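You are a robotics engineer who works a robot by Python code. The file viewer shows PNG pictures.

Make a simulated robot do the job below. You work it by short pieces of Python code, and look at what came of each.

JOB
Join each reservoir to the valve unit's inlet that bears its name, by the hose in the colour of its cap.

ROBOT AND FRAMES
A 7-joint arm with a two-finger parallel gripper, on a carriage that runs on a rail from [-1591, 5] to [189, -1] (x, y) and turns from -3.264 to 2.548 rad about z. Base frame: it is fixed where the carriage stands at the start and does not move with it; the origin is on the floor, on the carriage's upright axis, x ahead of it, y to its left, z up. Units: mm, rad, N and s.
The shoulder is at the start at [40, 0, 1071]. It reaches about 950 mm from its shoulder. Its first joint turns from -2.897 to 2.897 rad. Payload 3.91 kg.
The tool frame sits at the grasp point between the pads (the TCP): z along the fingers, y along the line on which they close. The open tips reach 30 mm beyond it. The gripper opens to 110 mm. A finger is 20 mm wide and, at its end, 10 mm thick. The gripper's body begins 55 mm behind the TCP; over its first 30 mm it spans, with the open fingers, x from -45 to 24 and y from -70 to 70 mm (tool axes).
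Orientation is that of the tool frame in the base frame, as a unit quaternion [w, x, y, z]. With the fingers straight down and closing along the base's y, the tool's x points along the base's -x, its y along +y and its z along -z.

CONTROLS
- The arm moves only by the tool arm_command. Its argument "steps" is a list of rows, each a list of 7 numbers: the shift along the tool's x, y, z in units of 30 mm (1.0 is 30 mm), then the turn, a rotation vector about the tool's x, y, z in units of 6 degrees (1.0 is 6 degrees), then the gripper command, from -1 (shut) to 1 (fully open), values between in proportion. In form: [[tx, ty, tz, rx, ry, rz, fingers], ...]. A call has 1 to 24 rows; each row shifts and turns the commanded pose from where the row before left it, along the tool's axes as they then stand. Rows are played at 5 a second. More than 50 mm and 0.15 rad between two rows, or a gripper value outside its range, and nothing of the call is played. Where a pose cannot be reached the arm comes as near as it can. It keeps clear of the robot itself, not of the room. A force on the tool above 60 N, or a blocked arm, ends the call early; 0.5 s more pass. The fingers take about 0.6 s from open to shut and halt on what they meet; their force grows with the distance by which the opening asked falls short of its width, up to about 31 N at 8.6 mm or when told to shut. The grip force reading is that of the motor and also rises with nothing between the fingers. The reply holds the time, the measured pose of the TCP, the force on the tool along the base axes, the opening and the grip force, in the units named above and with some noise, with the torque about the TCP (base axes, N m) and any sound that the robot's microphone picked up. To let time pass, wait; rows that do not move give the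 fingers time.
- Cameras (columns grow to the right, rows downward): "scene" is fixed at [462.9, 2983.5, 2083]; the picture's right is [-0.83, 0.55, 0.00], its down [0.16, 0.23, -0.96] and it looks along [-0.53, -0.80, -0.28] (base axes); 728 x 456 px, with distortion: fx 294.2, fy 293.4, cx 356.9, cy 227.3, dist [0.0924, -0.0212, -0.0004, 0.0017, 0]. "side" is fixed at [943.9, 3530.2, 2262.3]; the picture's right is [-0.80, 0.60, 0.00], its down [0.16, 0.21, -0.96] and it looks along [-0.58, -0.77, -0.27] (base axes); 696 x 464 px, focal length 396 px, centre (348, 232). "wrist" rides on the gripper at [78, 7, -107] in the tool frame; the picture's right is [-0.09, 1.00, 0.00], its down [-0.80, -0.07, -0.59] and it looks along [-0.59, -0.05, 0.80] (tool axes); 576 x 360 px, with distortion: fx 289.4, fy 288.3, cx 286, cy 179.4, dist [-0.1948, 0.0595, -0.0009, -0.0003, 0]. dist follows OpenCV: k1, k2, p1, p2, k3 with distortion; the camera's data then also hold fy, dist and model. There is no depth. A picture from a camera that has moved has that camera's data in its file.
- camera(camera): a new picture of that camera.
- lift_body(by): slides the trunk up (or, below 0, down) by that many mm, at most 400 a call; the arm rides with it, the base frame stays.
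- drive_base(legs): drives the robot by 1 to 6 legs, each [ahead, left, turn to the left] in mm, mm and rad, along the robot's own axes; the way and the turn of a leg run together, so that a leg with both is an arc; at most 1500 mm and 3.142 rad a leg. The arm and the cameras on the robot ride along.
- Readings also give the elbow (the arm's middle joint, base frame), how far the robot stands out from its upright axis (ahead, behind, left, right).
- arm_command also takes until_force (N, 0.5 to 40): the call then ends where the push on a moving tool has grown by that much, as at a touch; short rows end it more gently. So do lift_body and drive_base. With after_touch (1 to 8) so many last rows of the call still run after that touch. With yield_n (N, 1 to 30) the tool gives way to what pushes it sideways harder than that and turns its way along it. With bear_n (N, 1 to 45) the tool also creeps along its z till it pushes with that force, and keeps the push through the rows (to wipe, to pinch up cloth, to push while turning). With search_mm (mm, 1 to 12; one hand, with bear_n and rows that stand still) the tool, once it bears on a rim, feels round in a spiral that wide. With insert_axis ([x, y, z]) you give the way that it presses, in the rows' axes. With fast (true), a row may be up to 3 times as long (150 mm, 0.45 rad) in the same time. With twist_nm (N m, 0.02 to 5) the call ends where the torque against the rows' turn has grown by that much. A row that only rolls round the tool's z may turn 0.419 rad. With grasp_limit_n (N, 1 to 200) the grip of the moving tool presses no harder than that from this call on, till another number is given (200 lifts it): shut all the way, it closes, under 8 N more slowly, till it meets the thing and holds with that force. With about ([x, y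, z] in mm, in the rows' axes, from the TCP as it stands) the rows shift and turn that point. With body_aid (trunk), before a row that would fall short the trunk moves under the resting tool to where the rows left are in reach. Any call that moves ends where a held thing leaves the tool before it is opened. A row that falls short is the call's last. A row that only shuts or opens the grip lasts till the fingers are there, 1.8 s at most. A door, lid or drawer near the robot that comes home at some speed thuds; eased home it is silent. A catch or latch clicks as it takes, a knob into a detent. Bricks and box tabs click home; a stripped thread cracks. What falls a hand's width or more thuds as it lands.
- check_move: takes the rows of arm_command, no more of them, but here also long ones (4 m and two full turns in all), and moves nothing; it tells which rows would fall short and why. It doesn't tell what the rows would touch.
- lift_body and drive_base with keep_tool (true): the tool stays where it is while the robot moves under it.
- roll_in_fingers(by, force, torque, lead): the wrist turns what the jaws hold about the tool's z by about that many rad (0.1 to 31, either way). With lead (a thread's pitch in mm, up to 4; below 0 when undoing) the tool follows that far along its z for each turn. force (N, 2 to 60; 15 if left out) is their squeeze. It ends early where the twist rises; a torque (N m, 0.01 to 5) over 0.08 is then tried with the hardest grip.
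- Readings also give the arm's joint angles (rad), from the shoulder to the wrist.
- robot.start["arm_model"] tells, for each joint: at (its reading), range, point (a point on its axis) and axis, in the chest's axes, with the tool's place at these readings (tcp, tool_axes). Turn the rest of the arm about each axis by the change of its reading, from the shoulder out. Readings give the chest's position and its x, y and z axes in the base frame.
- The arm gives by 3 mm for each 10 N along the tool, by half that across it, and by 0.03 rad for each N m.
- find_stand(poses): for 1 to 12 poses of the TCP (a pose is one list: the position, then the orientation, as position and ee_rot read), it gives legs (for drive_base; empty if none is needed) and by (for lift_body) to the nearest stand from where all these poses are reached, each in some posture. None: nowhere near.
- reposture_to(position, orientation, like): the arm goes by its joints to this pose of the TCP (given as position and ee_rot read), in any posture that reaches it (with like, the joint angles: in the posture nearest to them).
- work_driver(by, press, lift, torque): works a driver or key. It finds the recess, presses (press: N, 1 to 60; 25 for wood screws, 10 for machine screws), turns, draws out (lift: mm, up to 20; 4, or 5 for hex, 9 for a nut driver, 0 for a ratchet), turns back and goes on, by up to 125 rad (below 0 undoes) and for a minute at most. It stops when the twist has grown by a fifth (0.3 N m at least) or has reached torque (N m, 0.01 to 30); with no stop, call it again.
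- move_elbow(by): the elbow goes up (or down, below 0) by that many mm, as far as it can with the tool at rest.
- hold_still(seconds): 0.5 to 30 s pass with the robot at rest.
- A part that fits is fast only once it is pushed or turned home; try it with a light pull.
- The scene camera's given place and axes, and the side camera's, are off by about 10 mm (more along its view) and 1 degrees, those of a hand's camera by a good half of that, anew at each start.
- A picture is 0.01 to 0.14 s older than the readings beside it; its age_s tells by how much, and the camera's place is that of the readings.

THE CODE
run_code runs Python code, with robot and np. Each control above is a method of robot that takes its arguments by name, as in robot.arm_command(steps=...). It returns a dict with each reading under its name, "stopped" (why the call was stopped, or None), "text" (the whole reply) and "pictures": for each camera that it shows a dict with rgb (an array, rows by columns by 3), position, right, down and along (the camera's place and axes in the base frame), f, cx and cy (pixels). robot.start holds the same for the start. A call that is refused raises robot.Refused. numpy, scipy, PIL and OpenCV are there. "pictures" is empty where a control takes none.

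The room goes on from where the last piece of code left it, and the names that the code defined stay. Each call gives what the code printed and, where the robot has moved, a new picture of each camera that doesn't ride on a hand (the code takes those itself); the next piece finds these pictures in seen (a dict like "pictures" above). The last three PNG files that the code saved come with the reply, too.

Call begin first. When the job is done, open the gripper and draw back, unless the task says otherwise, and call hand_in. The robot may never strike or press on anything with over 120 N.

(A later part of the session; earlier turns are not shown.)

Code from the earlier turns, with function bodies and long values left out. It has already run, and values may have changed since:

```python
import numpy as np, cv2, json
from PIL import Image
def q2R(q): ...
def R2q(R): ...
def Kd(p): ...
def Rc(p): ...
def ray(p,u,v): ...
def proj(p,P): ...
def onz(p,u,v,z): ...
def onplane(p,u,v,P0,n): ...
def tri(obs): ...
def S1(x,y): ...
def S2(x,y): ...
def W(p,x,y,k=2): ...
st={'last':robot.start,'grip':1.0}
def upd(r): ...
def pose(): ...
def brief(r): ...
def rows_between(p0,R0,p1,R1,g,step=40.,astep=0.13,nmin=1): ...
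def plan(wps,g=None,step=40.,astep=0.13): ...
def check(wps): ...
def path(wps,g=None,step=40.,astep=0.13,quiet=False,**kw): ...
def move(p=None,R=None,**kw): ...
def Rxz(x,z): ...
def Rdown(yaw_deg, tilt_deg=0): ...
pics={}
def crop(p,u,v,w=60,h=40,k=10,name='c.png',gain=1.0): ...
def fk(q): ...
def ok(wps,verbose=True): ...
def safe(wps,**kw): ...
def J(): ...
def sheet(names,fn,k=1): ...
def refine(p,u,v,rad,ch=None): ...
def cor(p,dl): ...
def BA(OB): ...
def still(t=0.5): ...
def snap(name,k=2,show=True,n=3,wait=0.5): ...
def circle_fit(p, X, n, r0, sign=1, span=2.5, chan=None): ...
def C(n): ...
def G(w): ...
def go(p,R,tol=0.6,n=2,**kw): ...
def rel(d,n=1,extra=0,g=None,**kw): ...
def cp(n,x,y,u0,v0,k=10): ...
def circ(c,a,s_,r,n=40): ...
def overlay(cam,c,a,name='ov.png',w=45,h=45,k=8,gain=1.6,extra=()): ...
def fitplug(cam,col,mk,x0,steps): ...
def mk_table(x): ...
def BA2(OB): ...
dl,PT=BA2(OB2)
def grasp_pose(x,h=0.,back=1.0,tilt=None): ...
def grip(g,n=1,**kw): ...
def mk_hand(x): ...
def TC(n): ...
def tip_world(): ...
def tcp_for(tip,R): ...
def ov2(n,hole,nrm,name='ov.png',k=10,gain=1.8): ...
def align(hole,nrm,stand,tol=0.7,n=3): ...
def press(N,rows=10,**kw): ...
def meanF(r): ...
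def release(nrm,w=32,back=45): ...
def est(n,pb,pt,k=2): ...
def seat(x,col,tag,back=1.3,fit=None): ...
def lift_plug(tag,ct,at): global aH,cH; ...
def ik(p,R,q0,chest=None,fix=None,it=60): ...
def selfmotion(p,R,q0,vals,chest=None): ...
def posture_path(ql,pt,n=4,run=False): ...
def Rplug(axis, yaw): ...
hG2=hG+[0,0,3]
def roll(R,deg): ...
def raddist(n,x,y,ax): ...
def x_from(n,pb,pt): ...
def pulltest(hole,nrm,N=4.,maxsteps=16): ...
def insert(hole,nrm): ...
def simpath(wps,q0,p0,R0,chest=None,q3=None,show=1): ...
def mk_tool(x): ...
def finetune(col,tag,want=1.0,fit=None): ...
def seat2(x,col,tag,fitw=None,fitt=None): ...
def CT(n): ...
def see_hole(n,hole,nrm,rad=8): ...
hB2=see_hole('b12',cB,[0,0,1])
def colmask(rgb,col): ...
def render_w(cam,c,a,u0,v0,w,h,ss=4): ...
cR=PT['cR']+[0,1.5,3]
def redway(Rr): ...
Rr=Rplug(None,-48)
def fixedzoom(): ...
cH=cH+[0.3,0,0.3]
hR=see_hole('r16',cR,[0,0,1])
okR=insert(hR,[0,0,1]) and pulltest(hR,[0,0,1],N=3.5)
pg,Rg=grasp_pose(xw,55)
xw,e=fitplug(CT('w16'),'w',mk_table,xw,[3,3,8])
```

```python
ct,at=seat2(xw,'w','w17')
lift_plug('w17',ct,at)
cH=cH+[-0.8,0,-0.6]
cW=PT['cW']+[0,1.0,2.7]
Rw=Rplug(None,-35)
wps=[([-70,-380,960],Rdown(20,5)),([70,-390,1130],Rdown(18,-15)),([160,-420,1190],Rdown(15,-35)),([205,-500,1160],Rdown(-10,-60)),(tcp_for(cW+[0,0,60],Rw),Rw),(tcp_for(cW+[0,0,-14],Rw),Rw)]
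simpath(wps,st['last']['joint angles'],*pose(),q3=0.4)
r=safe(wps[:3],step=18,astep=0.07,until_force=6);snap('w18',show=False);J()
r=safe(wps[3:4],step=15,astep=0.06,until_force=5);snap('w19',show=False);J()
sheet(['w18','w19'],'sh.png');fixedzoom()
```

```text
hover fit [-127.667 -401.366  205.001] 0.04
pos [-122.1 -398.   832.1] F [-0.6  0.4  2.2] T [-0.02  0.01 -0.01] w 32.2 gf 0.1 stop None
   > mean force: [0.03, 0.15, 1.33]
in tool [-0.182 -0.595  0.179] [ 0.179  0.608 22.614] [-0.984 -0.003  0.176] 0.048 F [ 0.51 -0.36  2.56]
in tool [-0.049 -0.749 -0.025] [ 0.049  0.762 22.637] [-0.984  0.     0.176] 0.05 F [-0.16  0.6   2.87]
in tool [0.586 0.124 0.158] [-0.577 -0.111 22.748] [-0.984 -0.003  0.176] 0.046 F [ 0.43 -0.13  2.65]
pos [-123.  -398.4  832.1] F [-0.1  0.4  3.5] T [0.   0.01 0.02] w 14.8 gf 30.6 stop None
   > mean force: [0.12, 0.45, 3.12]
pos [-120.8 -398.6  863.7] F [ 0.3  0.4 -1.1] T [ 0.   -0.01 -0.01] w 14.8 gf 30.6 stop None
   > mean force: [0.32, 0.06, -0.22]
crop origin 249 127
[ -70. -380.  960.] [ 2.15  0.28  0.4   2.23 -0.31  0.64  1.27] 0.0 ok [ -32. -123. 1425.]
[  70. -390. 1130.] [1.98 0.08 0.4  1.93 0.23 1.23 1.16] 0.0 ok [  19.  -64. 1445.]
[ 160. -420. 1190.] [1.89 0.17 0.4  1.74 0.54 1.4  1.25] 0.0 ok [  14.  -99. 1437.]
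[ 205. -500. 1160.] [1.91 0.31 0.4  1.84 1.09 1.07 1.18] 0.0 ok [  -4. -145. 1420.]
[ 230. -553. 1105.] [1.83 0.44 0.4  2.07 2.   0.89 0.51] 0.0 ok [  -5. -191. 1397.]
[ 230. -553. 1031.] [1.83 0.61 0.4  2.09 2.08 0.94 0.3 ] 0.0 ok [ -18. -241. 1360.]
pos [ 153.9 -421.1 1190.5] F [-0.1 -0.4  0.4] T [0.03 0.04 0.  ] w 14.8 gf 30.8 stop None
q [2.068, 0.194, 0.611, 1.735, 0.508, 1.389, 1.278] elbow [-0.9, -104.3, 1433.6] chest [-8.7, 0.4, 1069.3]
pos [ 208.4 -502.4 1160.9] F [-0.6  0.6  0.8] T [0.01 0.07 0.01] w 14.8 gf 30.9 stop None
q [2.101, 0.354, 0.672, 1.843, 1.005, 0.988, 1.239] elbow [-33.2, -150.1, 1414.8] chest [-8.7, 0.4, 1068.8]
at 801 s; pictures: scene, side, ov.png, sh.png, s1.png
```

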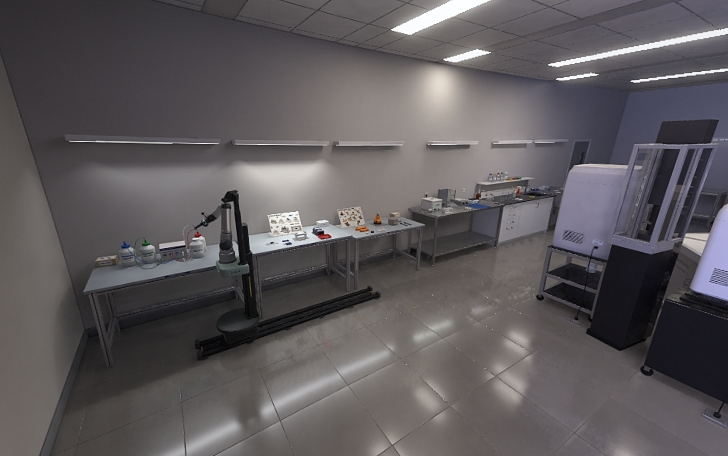

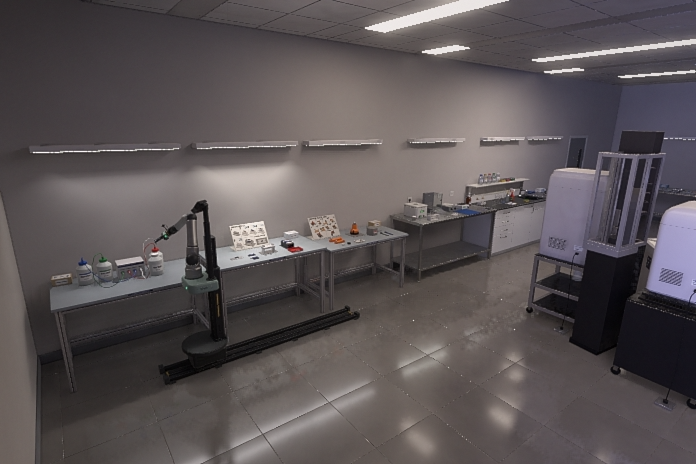

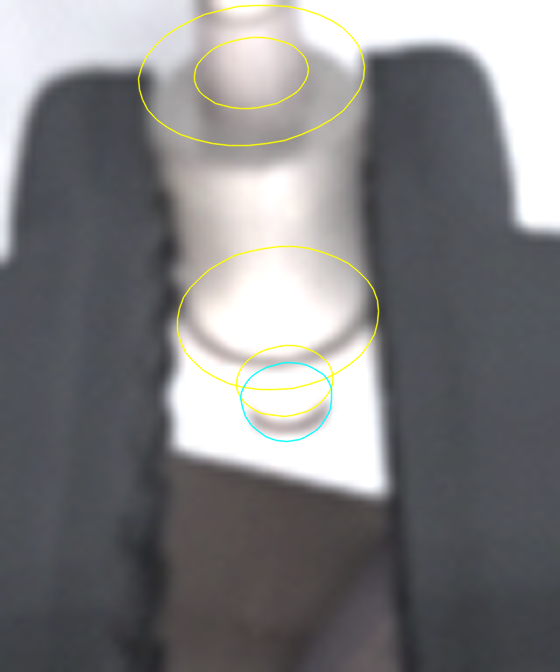

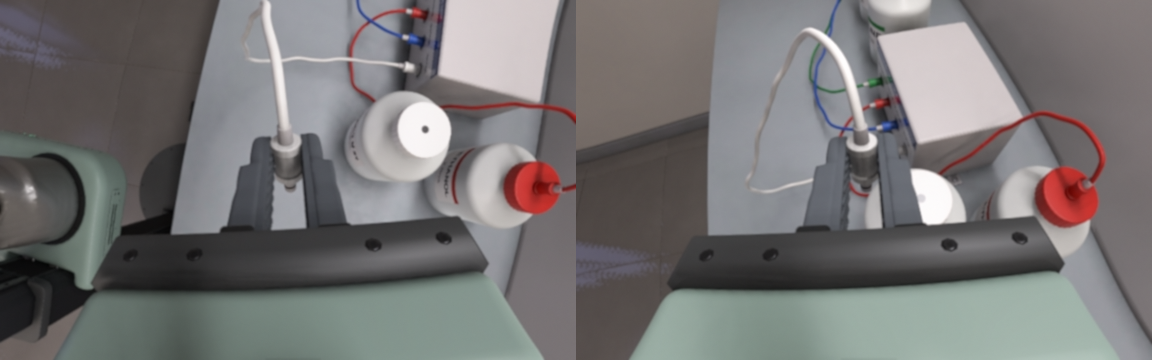

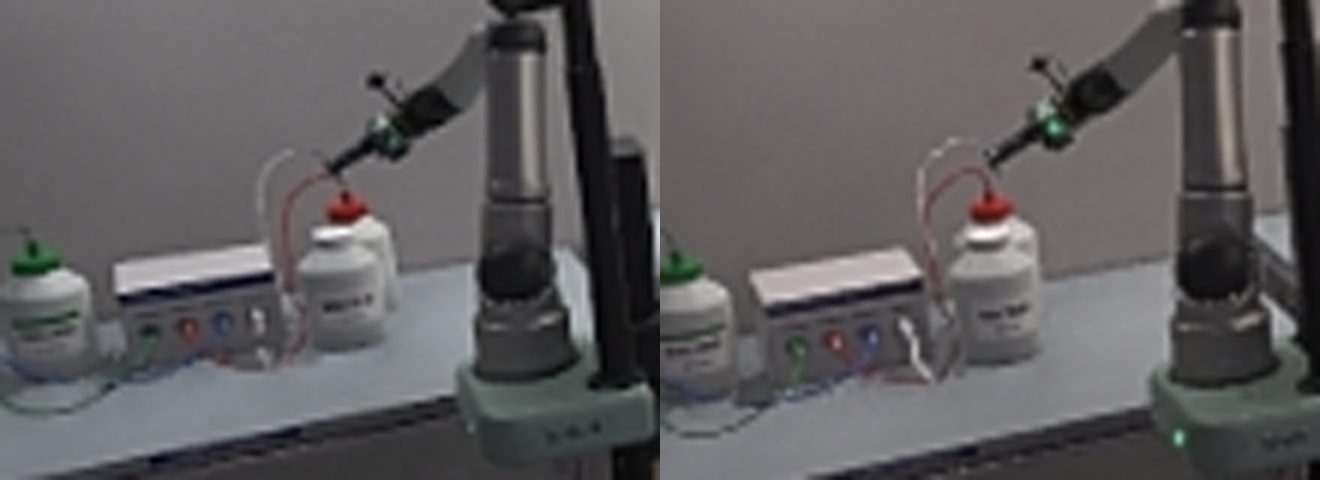

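```python
cH=cH+[-1.0,0,0.6]
r=safe([(tcp_for(cW+[0,0,55],Rw),Rw)],step=12,astep=.06,until_force=4);J()
go(tcp_for(cW+[0,0,13],Rw),Rw,step=8,until_force=4,n=1);brief(still())
snap('w20');print('tip-hole',tip_world()-cW,cH);ov2('w20',cW,[0,0,1],k=7,gain=1.0)
```

```text
pos [ 230.1 -554.  1103.6] F [-0.2 -0.3 -0.5] T [-0.04 -0.02 -0.01] w 14.8 gf 31.3 stop None
q [2.133, 0.552, 0.798, 2.066, 1.974, 0.712, 0.394] elbow [-67.9, -202.4, 1377.7] chest [-8.7, 0.4, 1069.2]
pos [ 229.9 -552.5 1059.5] F [-1.1 -0.4 -1.1] T [0.01 0.04 0.04] w 14.8 gf 31.1 stop None
   > mean force: [0.02, -0.34, 0.24]
tip-hole [ 0.569  0.258 13.281] [-1.977 -0.1   23.148]
crop origin 249 129
at 810 s; pictures: scene, side, w20.png, ov.png
```

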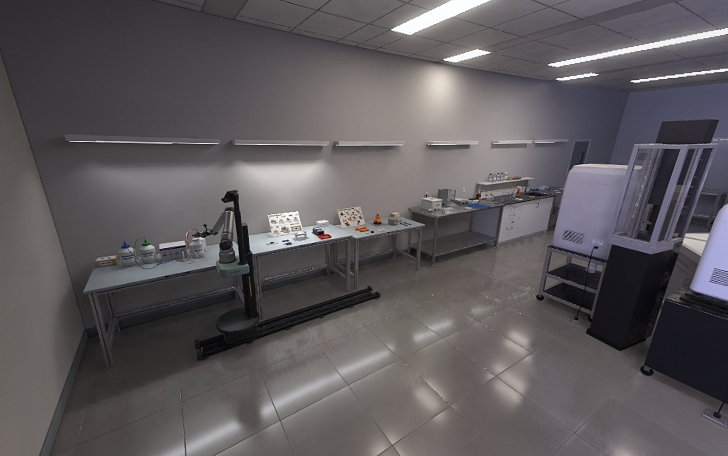

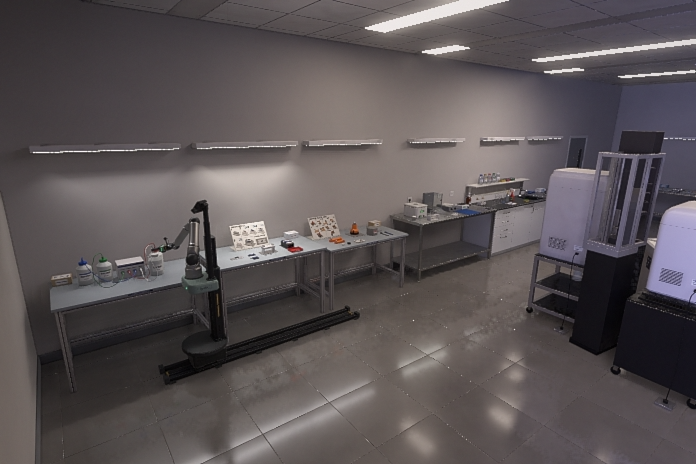

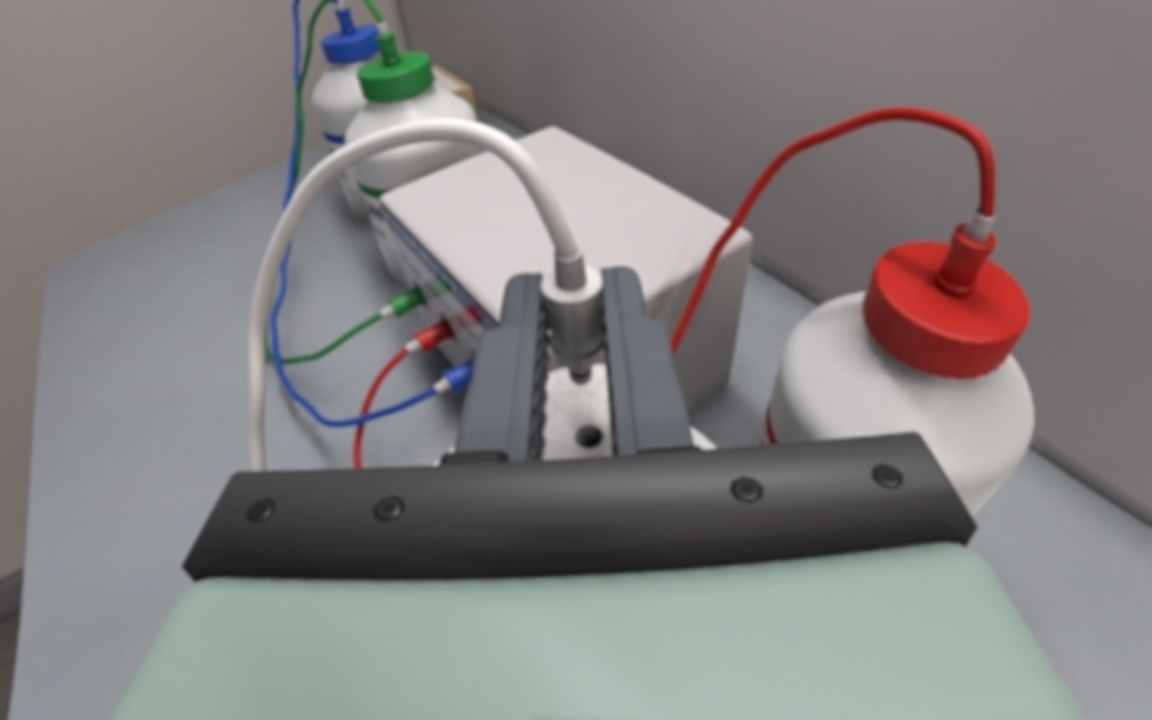

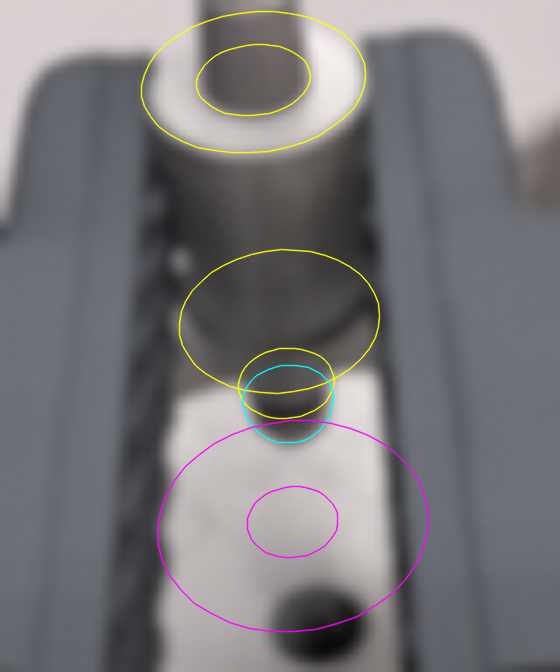

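```python
for n,x,y in [('o16',569,319),('o19',620,212),('h14',58,333),('r4',647,429),('w7',912,364),('w8',1065,532),('w15',1064,302),('r13',(963-576)*2,180*2),('r16',79,696),('r18',164,457),('w18',425*2,129*2),('w20',589,437)]:
    _,u,v=W(pics[n],x,y);u,v=refine(pics[n],u,v,6 if n not in('r16','r18','w20') else 10)
    print(n,onz(C(n),u,v,1013.).round(1))
print(tri([W(C('r18'),164,457),W(C('w18'),850,258),W(C('w20'),589,437),W(C('r13'),774,360),W(C('w15'),1064,302)]))
```

```text
o16 [ 248.5 -566.6 1013. ]
o19 [ 247.8 -565.9 1013. ]
h14 [ 239.8 -558.1 1013. ]
r4 [ 236.  -557.2 1013. ]
w7 [ 235.6 -558.3 1013. ]
w8 [ 235.1 -559.3 1013. ]
w15 [ 234.4 -557.6 1013. ]
r13 [ 239.8 -558.2 1013. ]
r16 [ 234.2 -562.  1013. ]
r18 [ 234.1 -561.3 1013. ]
w18 [ 235.7 -559.7 1013. ]
w20 [ 236.8 -560.1 1013. ]
(array([ 238.325, -560.874, 1009.041]), [array([0.4, 0.7]), array([-0.1, -1.3]), array([-0.3,  1. ]), array([1.6, 0.9]), array([ 0.6, -0.7])])
at 810 s; pictures: none, as the robot has not moved
```

```python
def bottle_ov(n,k=1):
    im=np.clip(pics[n]['rgb']*1.3,0,255).astype(np.uint8).copy();cam=C(n)
    for xy,col in (((248,-566),(255,255,0)),((236,-559),(255,0,255))):
        for z,r_ in ((802,61),(948,62),(1013,30)):
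            pts=circ(np.array([*xy,z],float),np.array([0,0,1.]),0,r_,90);X=(pts-cam['position'])@Rc(cam)
            m=(X[:,2]>20)&(np.hypot(X[:,0],X[:,1])/X[:,2]<1.35)
            for u,v in proj(cam,pts)[m]:
                if 0<=u<575 and 0<=v<359: im[int(round(v)),int(round(u))]=col
    cv2.putText(im,n,(480,340),0,.8,(255,255,255),2);return im
ims=[bottle_ov(n) for n in ('a1','a5','g19','g20','h1','h13','h14','w18')]
Image.fromarray(np.vstack([np.hstack(ims[i:i+2]) for i in range(0,8,2)])).save('sh.png')
```

```text
at 810 s; pictures: sh.png
```

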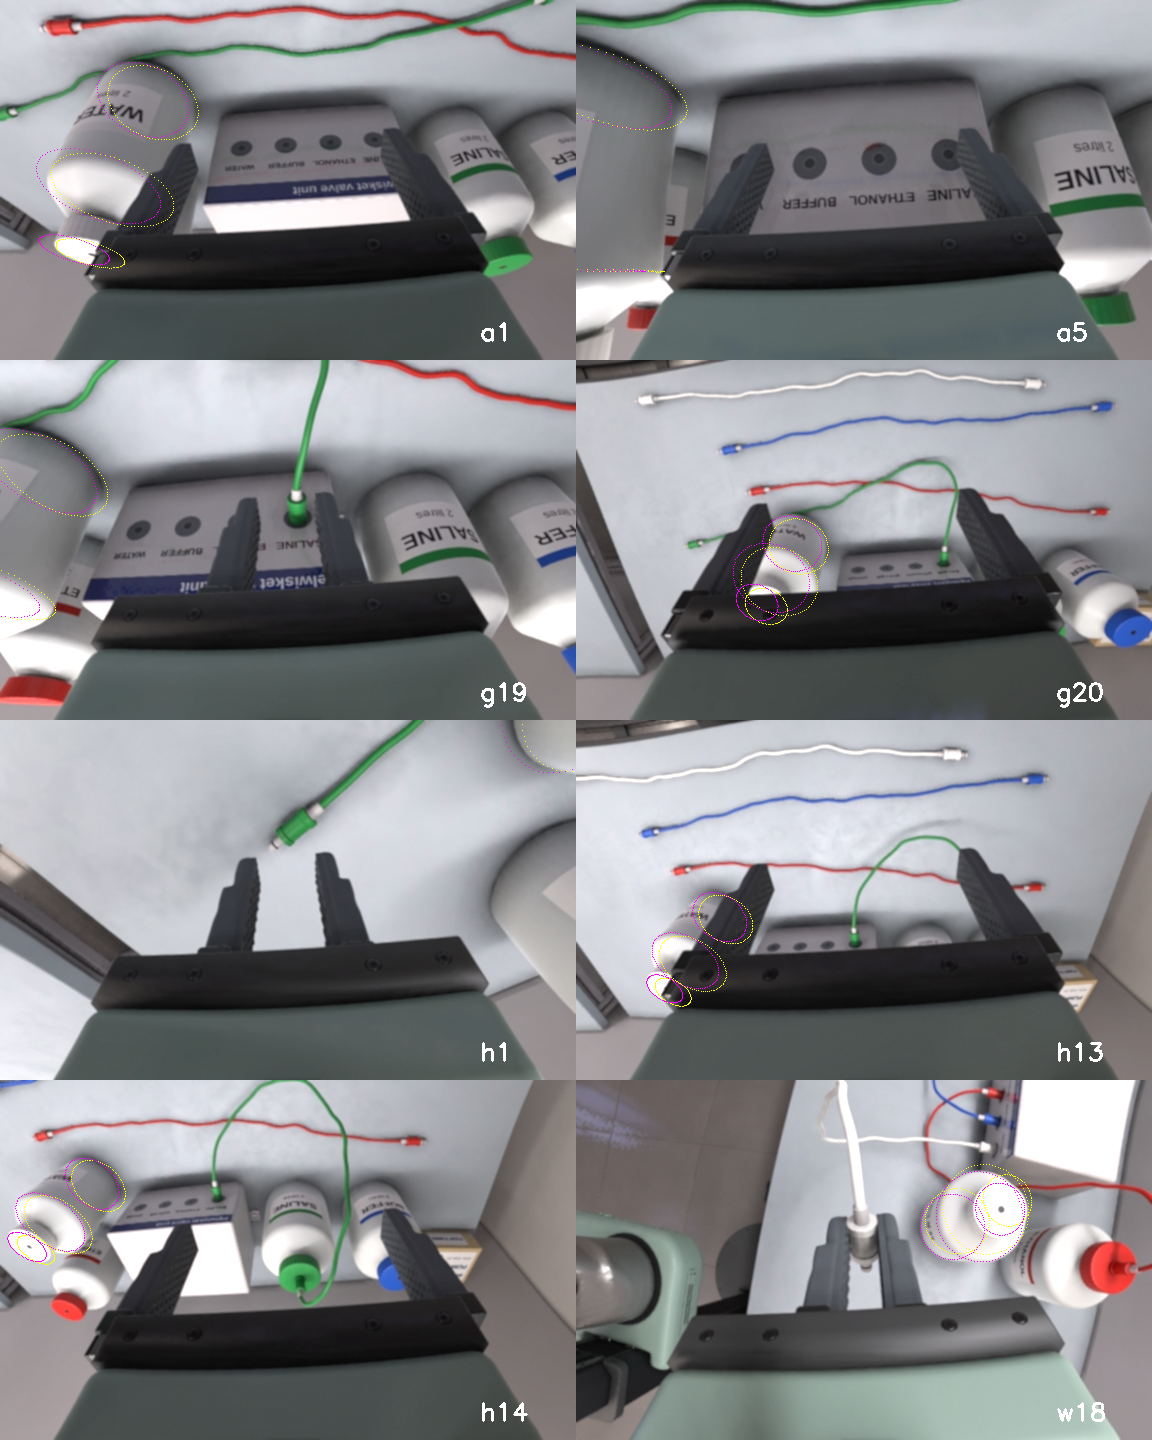

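```python
cW=onz(CT('w20'),*refine(pics['w20'],294,218,10),1013.);print(cW)
go(tcp_for(cW+[0,0,13],Rw),Rw,step=6,until_force=4,n=1)
snap('w21',show=False);hW2=see_hole('w21',cW,[0,0,1]);print('tip-hole',tip_world()-hW2)
assert np.linalg.norm(hW2-cW)<4
okW=insert(hW2,[0,0,1]) and pulltest(hW2,[0,0,1],N=3.5);print(okW)
snap('w22',show=False);ov2('w22',hW2,[0,0,1],k=5,gain=1.0)
if okW:
    release([0,0,1],w=30,back=70);snap('w23')
```

```text
[ 237.807 -559.103 1013.   ]
px 292.8 203.8 hole seen - expected [-0.801 -0.69   0.   ]
tip-hole [ 1.905 -0.204 12.397]
tip-hole [-0.595  0.996  5.197]
pos [ 219.1 -545.8 1038.8] F [ 1.7  2.4 -2.6] T [0.09 0.01 0.05] w 14.8 gf 31.3 stop stopped in row 10: the force on the tool changed by as much as was asked; the commanded pose now lies on the row's line, as far along as the tool got
touch: tip-hole [ 0.363  1.33  -7.261]
pos [ 217.8 -547.2 1030.9] F [-0.3  2.1 13. ] T [-0.05 -0.16  0.05] w 14.8 gf 30.8 stop None
   > mean force: [-0.2, 2.98, 10.09]
   > heard: snap
press: tip-hole [ -0.082  -0.793 -14.486]
pull (force, depth): [(13.5, -14.5), (11.4, -14.4), (5.6, -14.5), (3.5, -14.5), (2.3, -14.5), (-0.3, -14.5), (-4.3, -14.4)]
True
crop origin 249 129
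pos [ 218.1 -547.6 1031.3] F [-0.5 -0.7  1.1] T [0.01 0.02 0.06] w 30.2 gf 0.0 stop None
   > mean force: [0.14, -0.07, 0.27]
pos [ 161.2 -509.1 1049. ] F [ 0.5  0.4 -0.5] T [ 0.   -0.01  0.02] w 30.2 gf 0.2 stop None
at 838 s; pictures: scene, side, ov.png, w23.png
```

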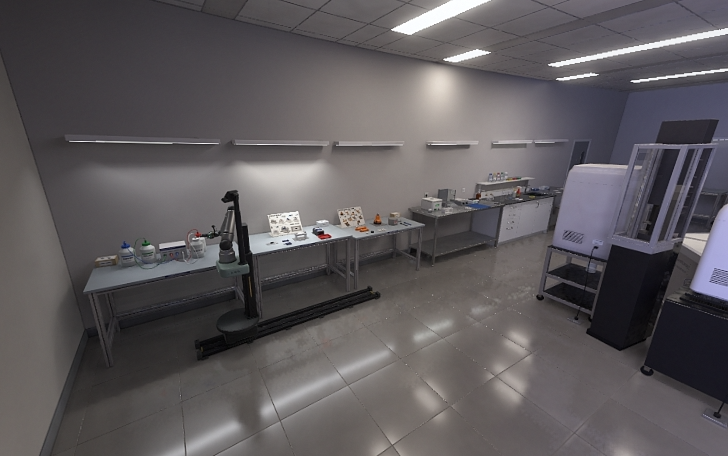

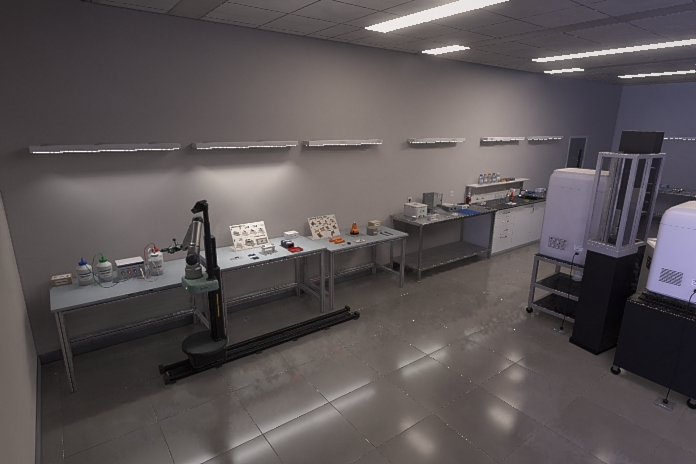

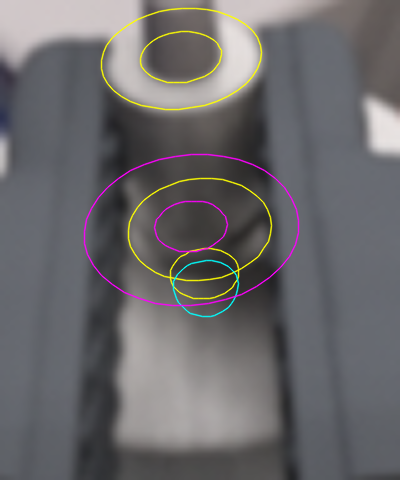

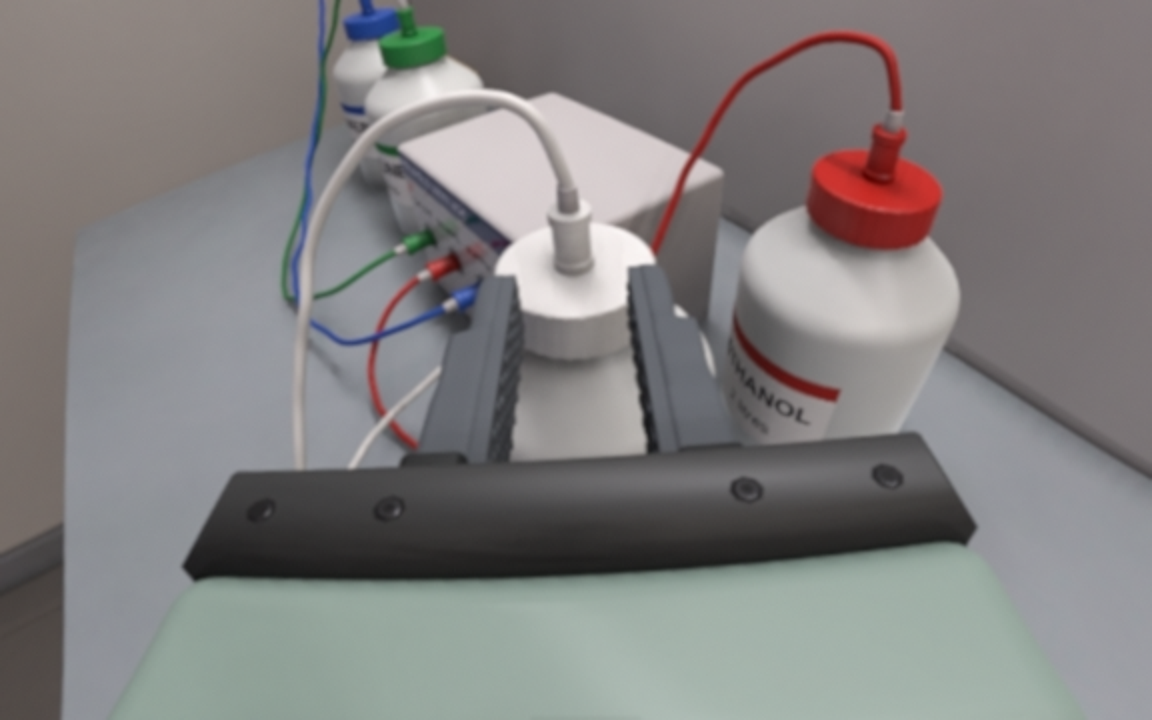

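```python
safe([([100,-465,1110],Rdown(-30,-65))],step=15,until_force=4)
safe([([150,-340,1220],Rdown(20,-20)),([330,-290,1230],Rdown(80,10)),([470,-300,1150],Rdown(90,30))],g=1);snap('f1');J()
safe([([450,-360,1260],Rdown(90,12))]);snap('f2')
im=pics['f1']['rgb'];c=proj(C('f1'),[447,-590,880])[0]
cr,_=crop(pics['f1'],c[0],c[1],75,45,7,None,1.7);Image.fromarray(cr[::-1,::-1]).save('c1.png')
```

```text
pos [  99.6 -462.6 1111.6] F [0.1 0.6 0.4] T [0.02 0.01 0.01] w 30.2 gf 0.0 stop None
pos [ 468.8 -300.5 1150.2] F [-0.4 -0.7  0.5] T [-0.02  0.02  0.  ] w 109.4 gf 0.0 stop None
q [1.246, 0.435, 1.098, 1.707, -0.956, 1.257, 1.674] elbow [116.4, -158.1, 1407.7] chest [-8.8, 0.4, 1069.3]
pos [ 451.1 -359.1 1259.9] F [0.5 0.4 1. ] T [ 0.    0.01 -0.03] w 109.4 gf 0.1 stop None
at 850 s; pictures: scene, side, f1.png, f2.png, c1.png
```

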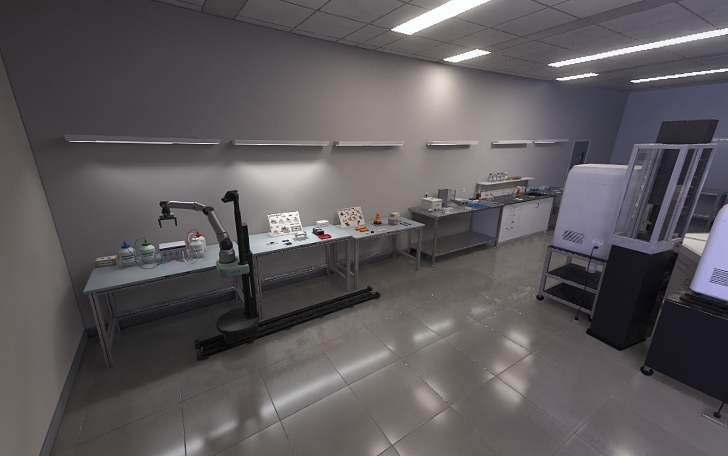

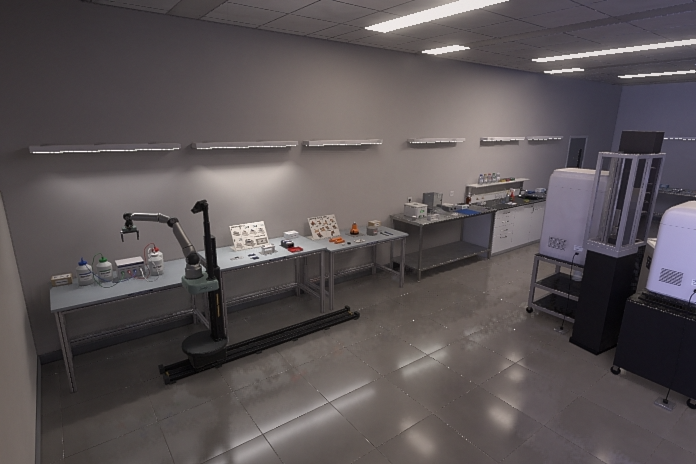

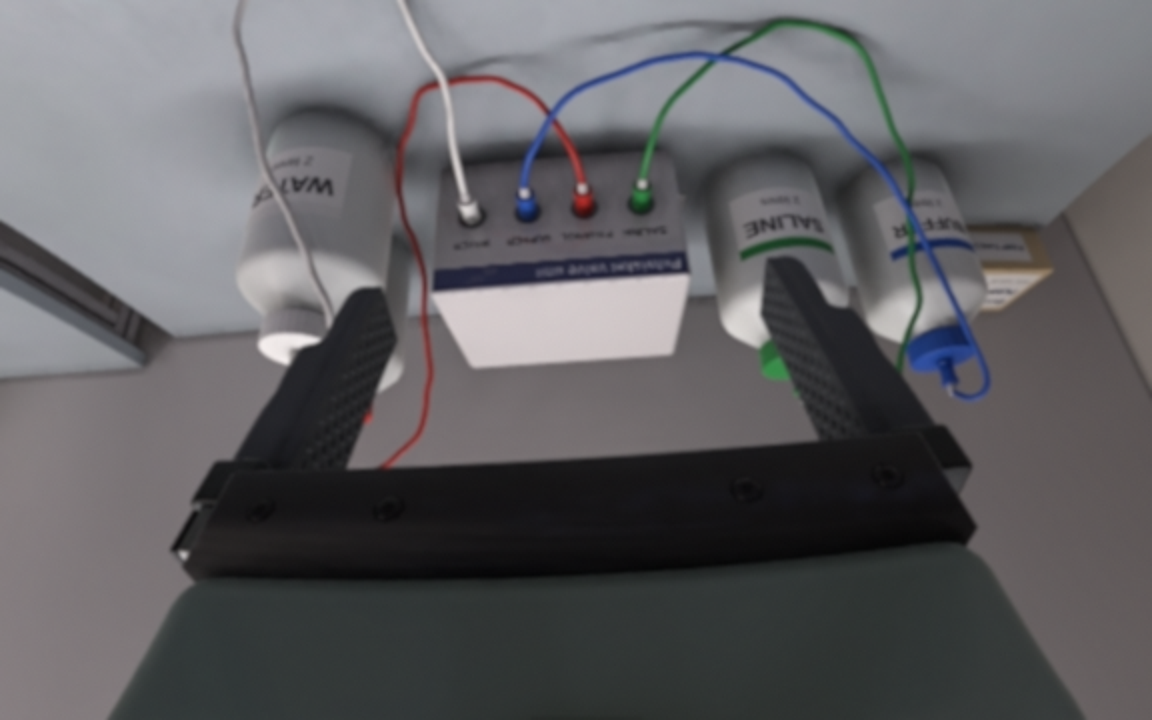

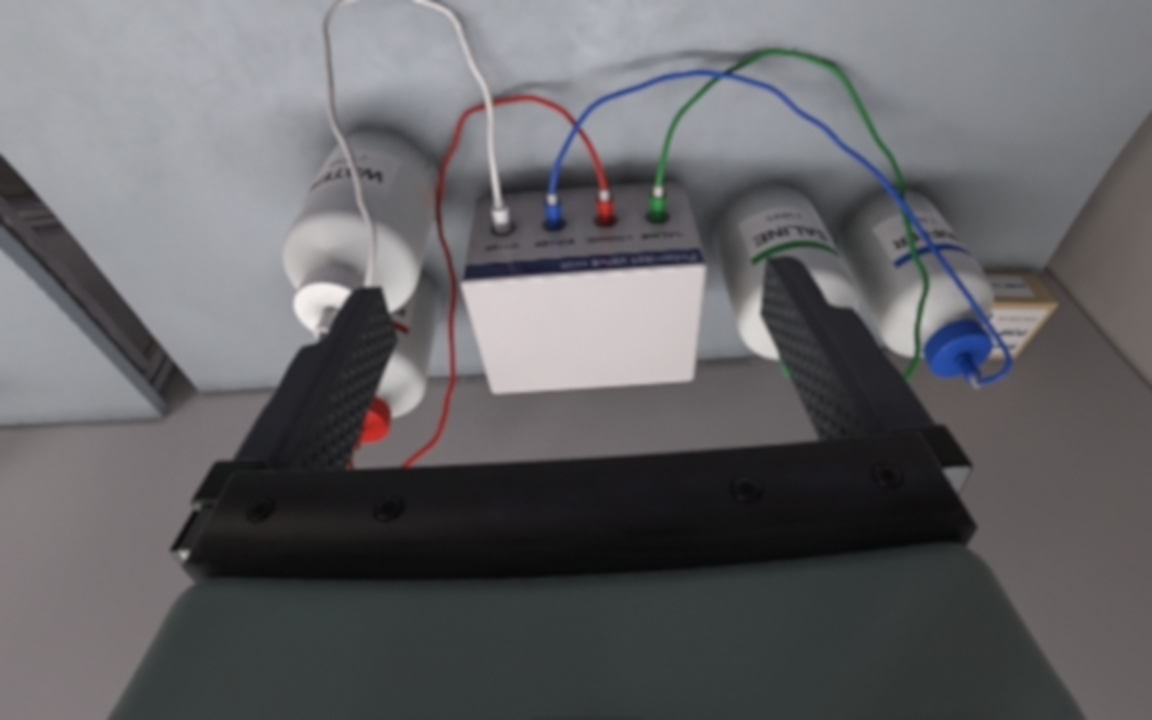

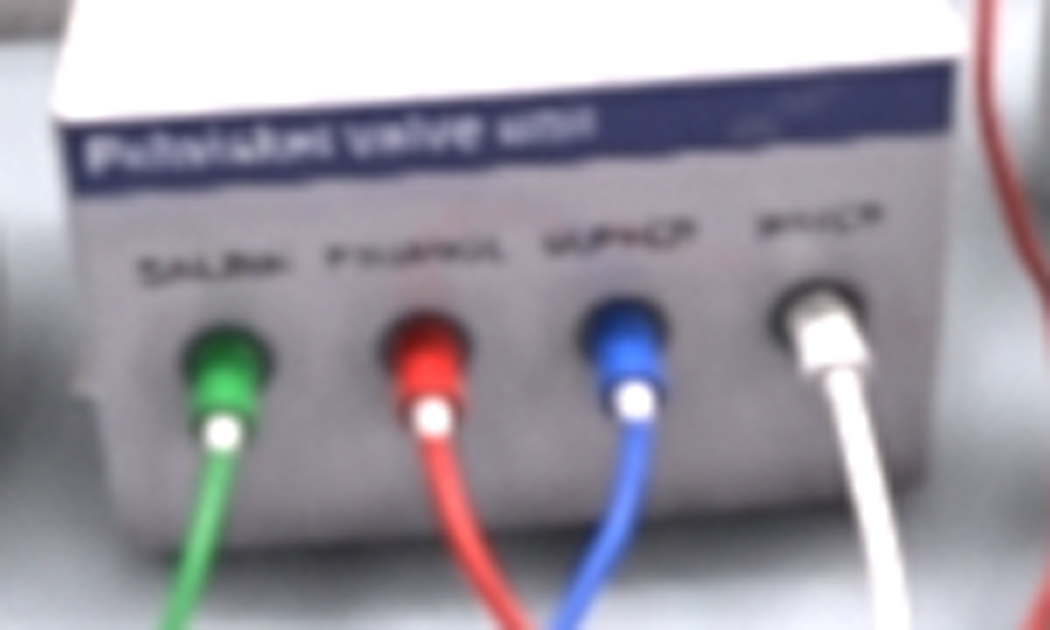

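```python
safe([([520,-330,1220],Rdown(90,22))]);snap('f3',show=False)
safe([([380,-330,1220],Rdown(90,22))],g=G(20));snap('f4',show=False)
safe([([300,-290,1260],Rdown(60,0))],g=1)
T=[]
for k in 'SEBW': T.append(overlay(C('f2'),PT['i'+k]+[0,12.5,0],np.array([0,-1.,0]),name=None,w=16,h=16,k=8,gain=1.5))
T2=[]
for n,h in (('f4',hG2+[0.4,2,0]),('f4',hR),('f1',hB2),('f3',hW2)): T2.append(overlay(C(n),h+[0,0,12.5],np.array([0,0,-1.]),name=None,w=16,h=16,k=8,gain=1.2))
Image.fromarray(np.vstack([np.hstack(T),np.hstack(T2)])).save('ov.png')
def oncyl(n,x,y,ax,r_=62):
    o,d=ray(*W(C(n),x,y));oo=o[:2]-np.array(ax[:2]);A=d[:2]@d[:2];B=2*oo@d[:2];t=(-B-np.sqrt(B*B-4*A*(oo@oo-r_*r_)))/2/A;X=oo+t*d[:2];return round(np.degrees(np.arctan2(X[1],X[0])),1)
print('W of WATER',oncyl('o3',341,130,(248,-566)),oncyl('f1',335,180,hW2))
print('SALINE stripe end',oncyl('o3',798,233,PT['cG']),oncyl('f1',742,253,PT['cG']))
print('BUFFER stripe end',oncyl('o3',969,239,PT['cB']),oncyl('f1',892,256,PT['cB']))
sheet(['f3','f4'],'sh.png');r=still(2);brief(r)
```

```text
pos [ 522.4 -330.3 1220. ] F [-0.3 -0.3  0.1] T [-0.03 -0.03 -0.04] w 109.4 gf 0.0 stop None
pos [ 379.6 -328.4 1218. ] F [-0.3  0.6  0. ] T [ 0.   -0.01 -0.02] w 20.1 gf 0.1 stop None
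pos [ 297.  -289.4 1260. ] F [-0.5  0.   0.4] T [-0.02  0.05  0.01] w 110.1 gf 0.1 stop None
W of WATER 51.0 55.6
SALINE stripe end 134.1 136.1
BUFFER stripe end 138.0 139.9
pos [ 297.4 -289.8 1259.8] F [ 0.7  0.4 -0.6] T [ 0.01  0.   -0.02] w 110.1 gf 0.0 stop None
   > mean force: [-0.11, 0.0, -0.08]
at 856 s; pictures: scene, side, ov.png, sh.png
```

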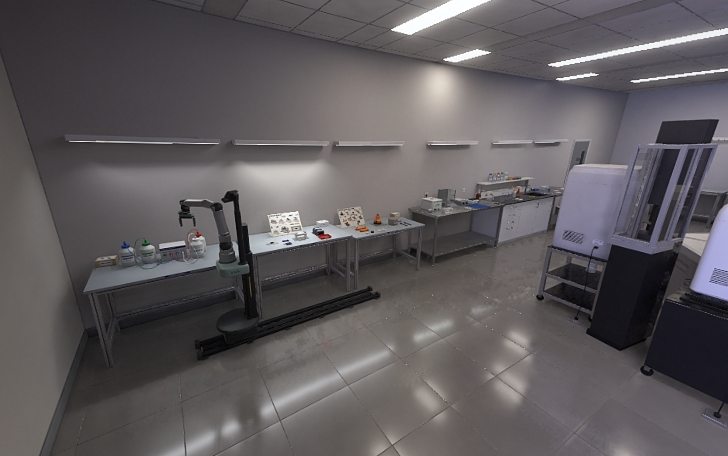

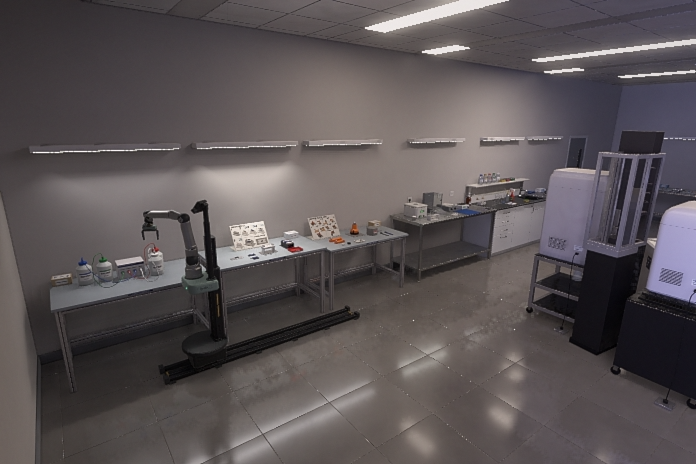

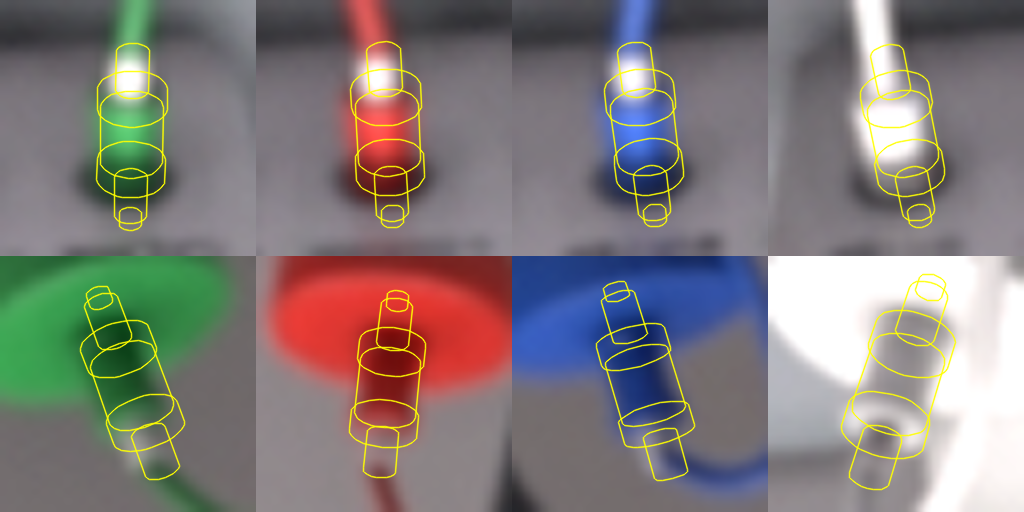

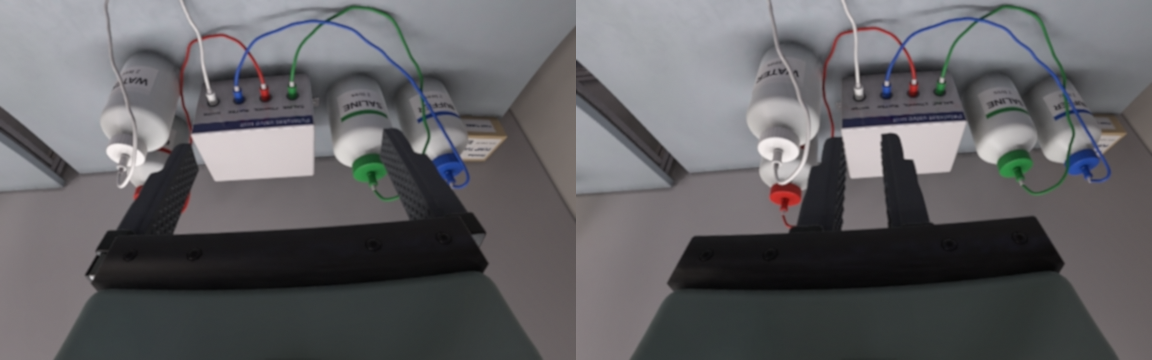

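Request:
hand_in()

```text
Handed in.
```

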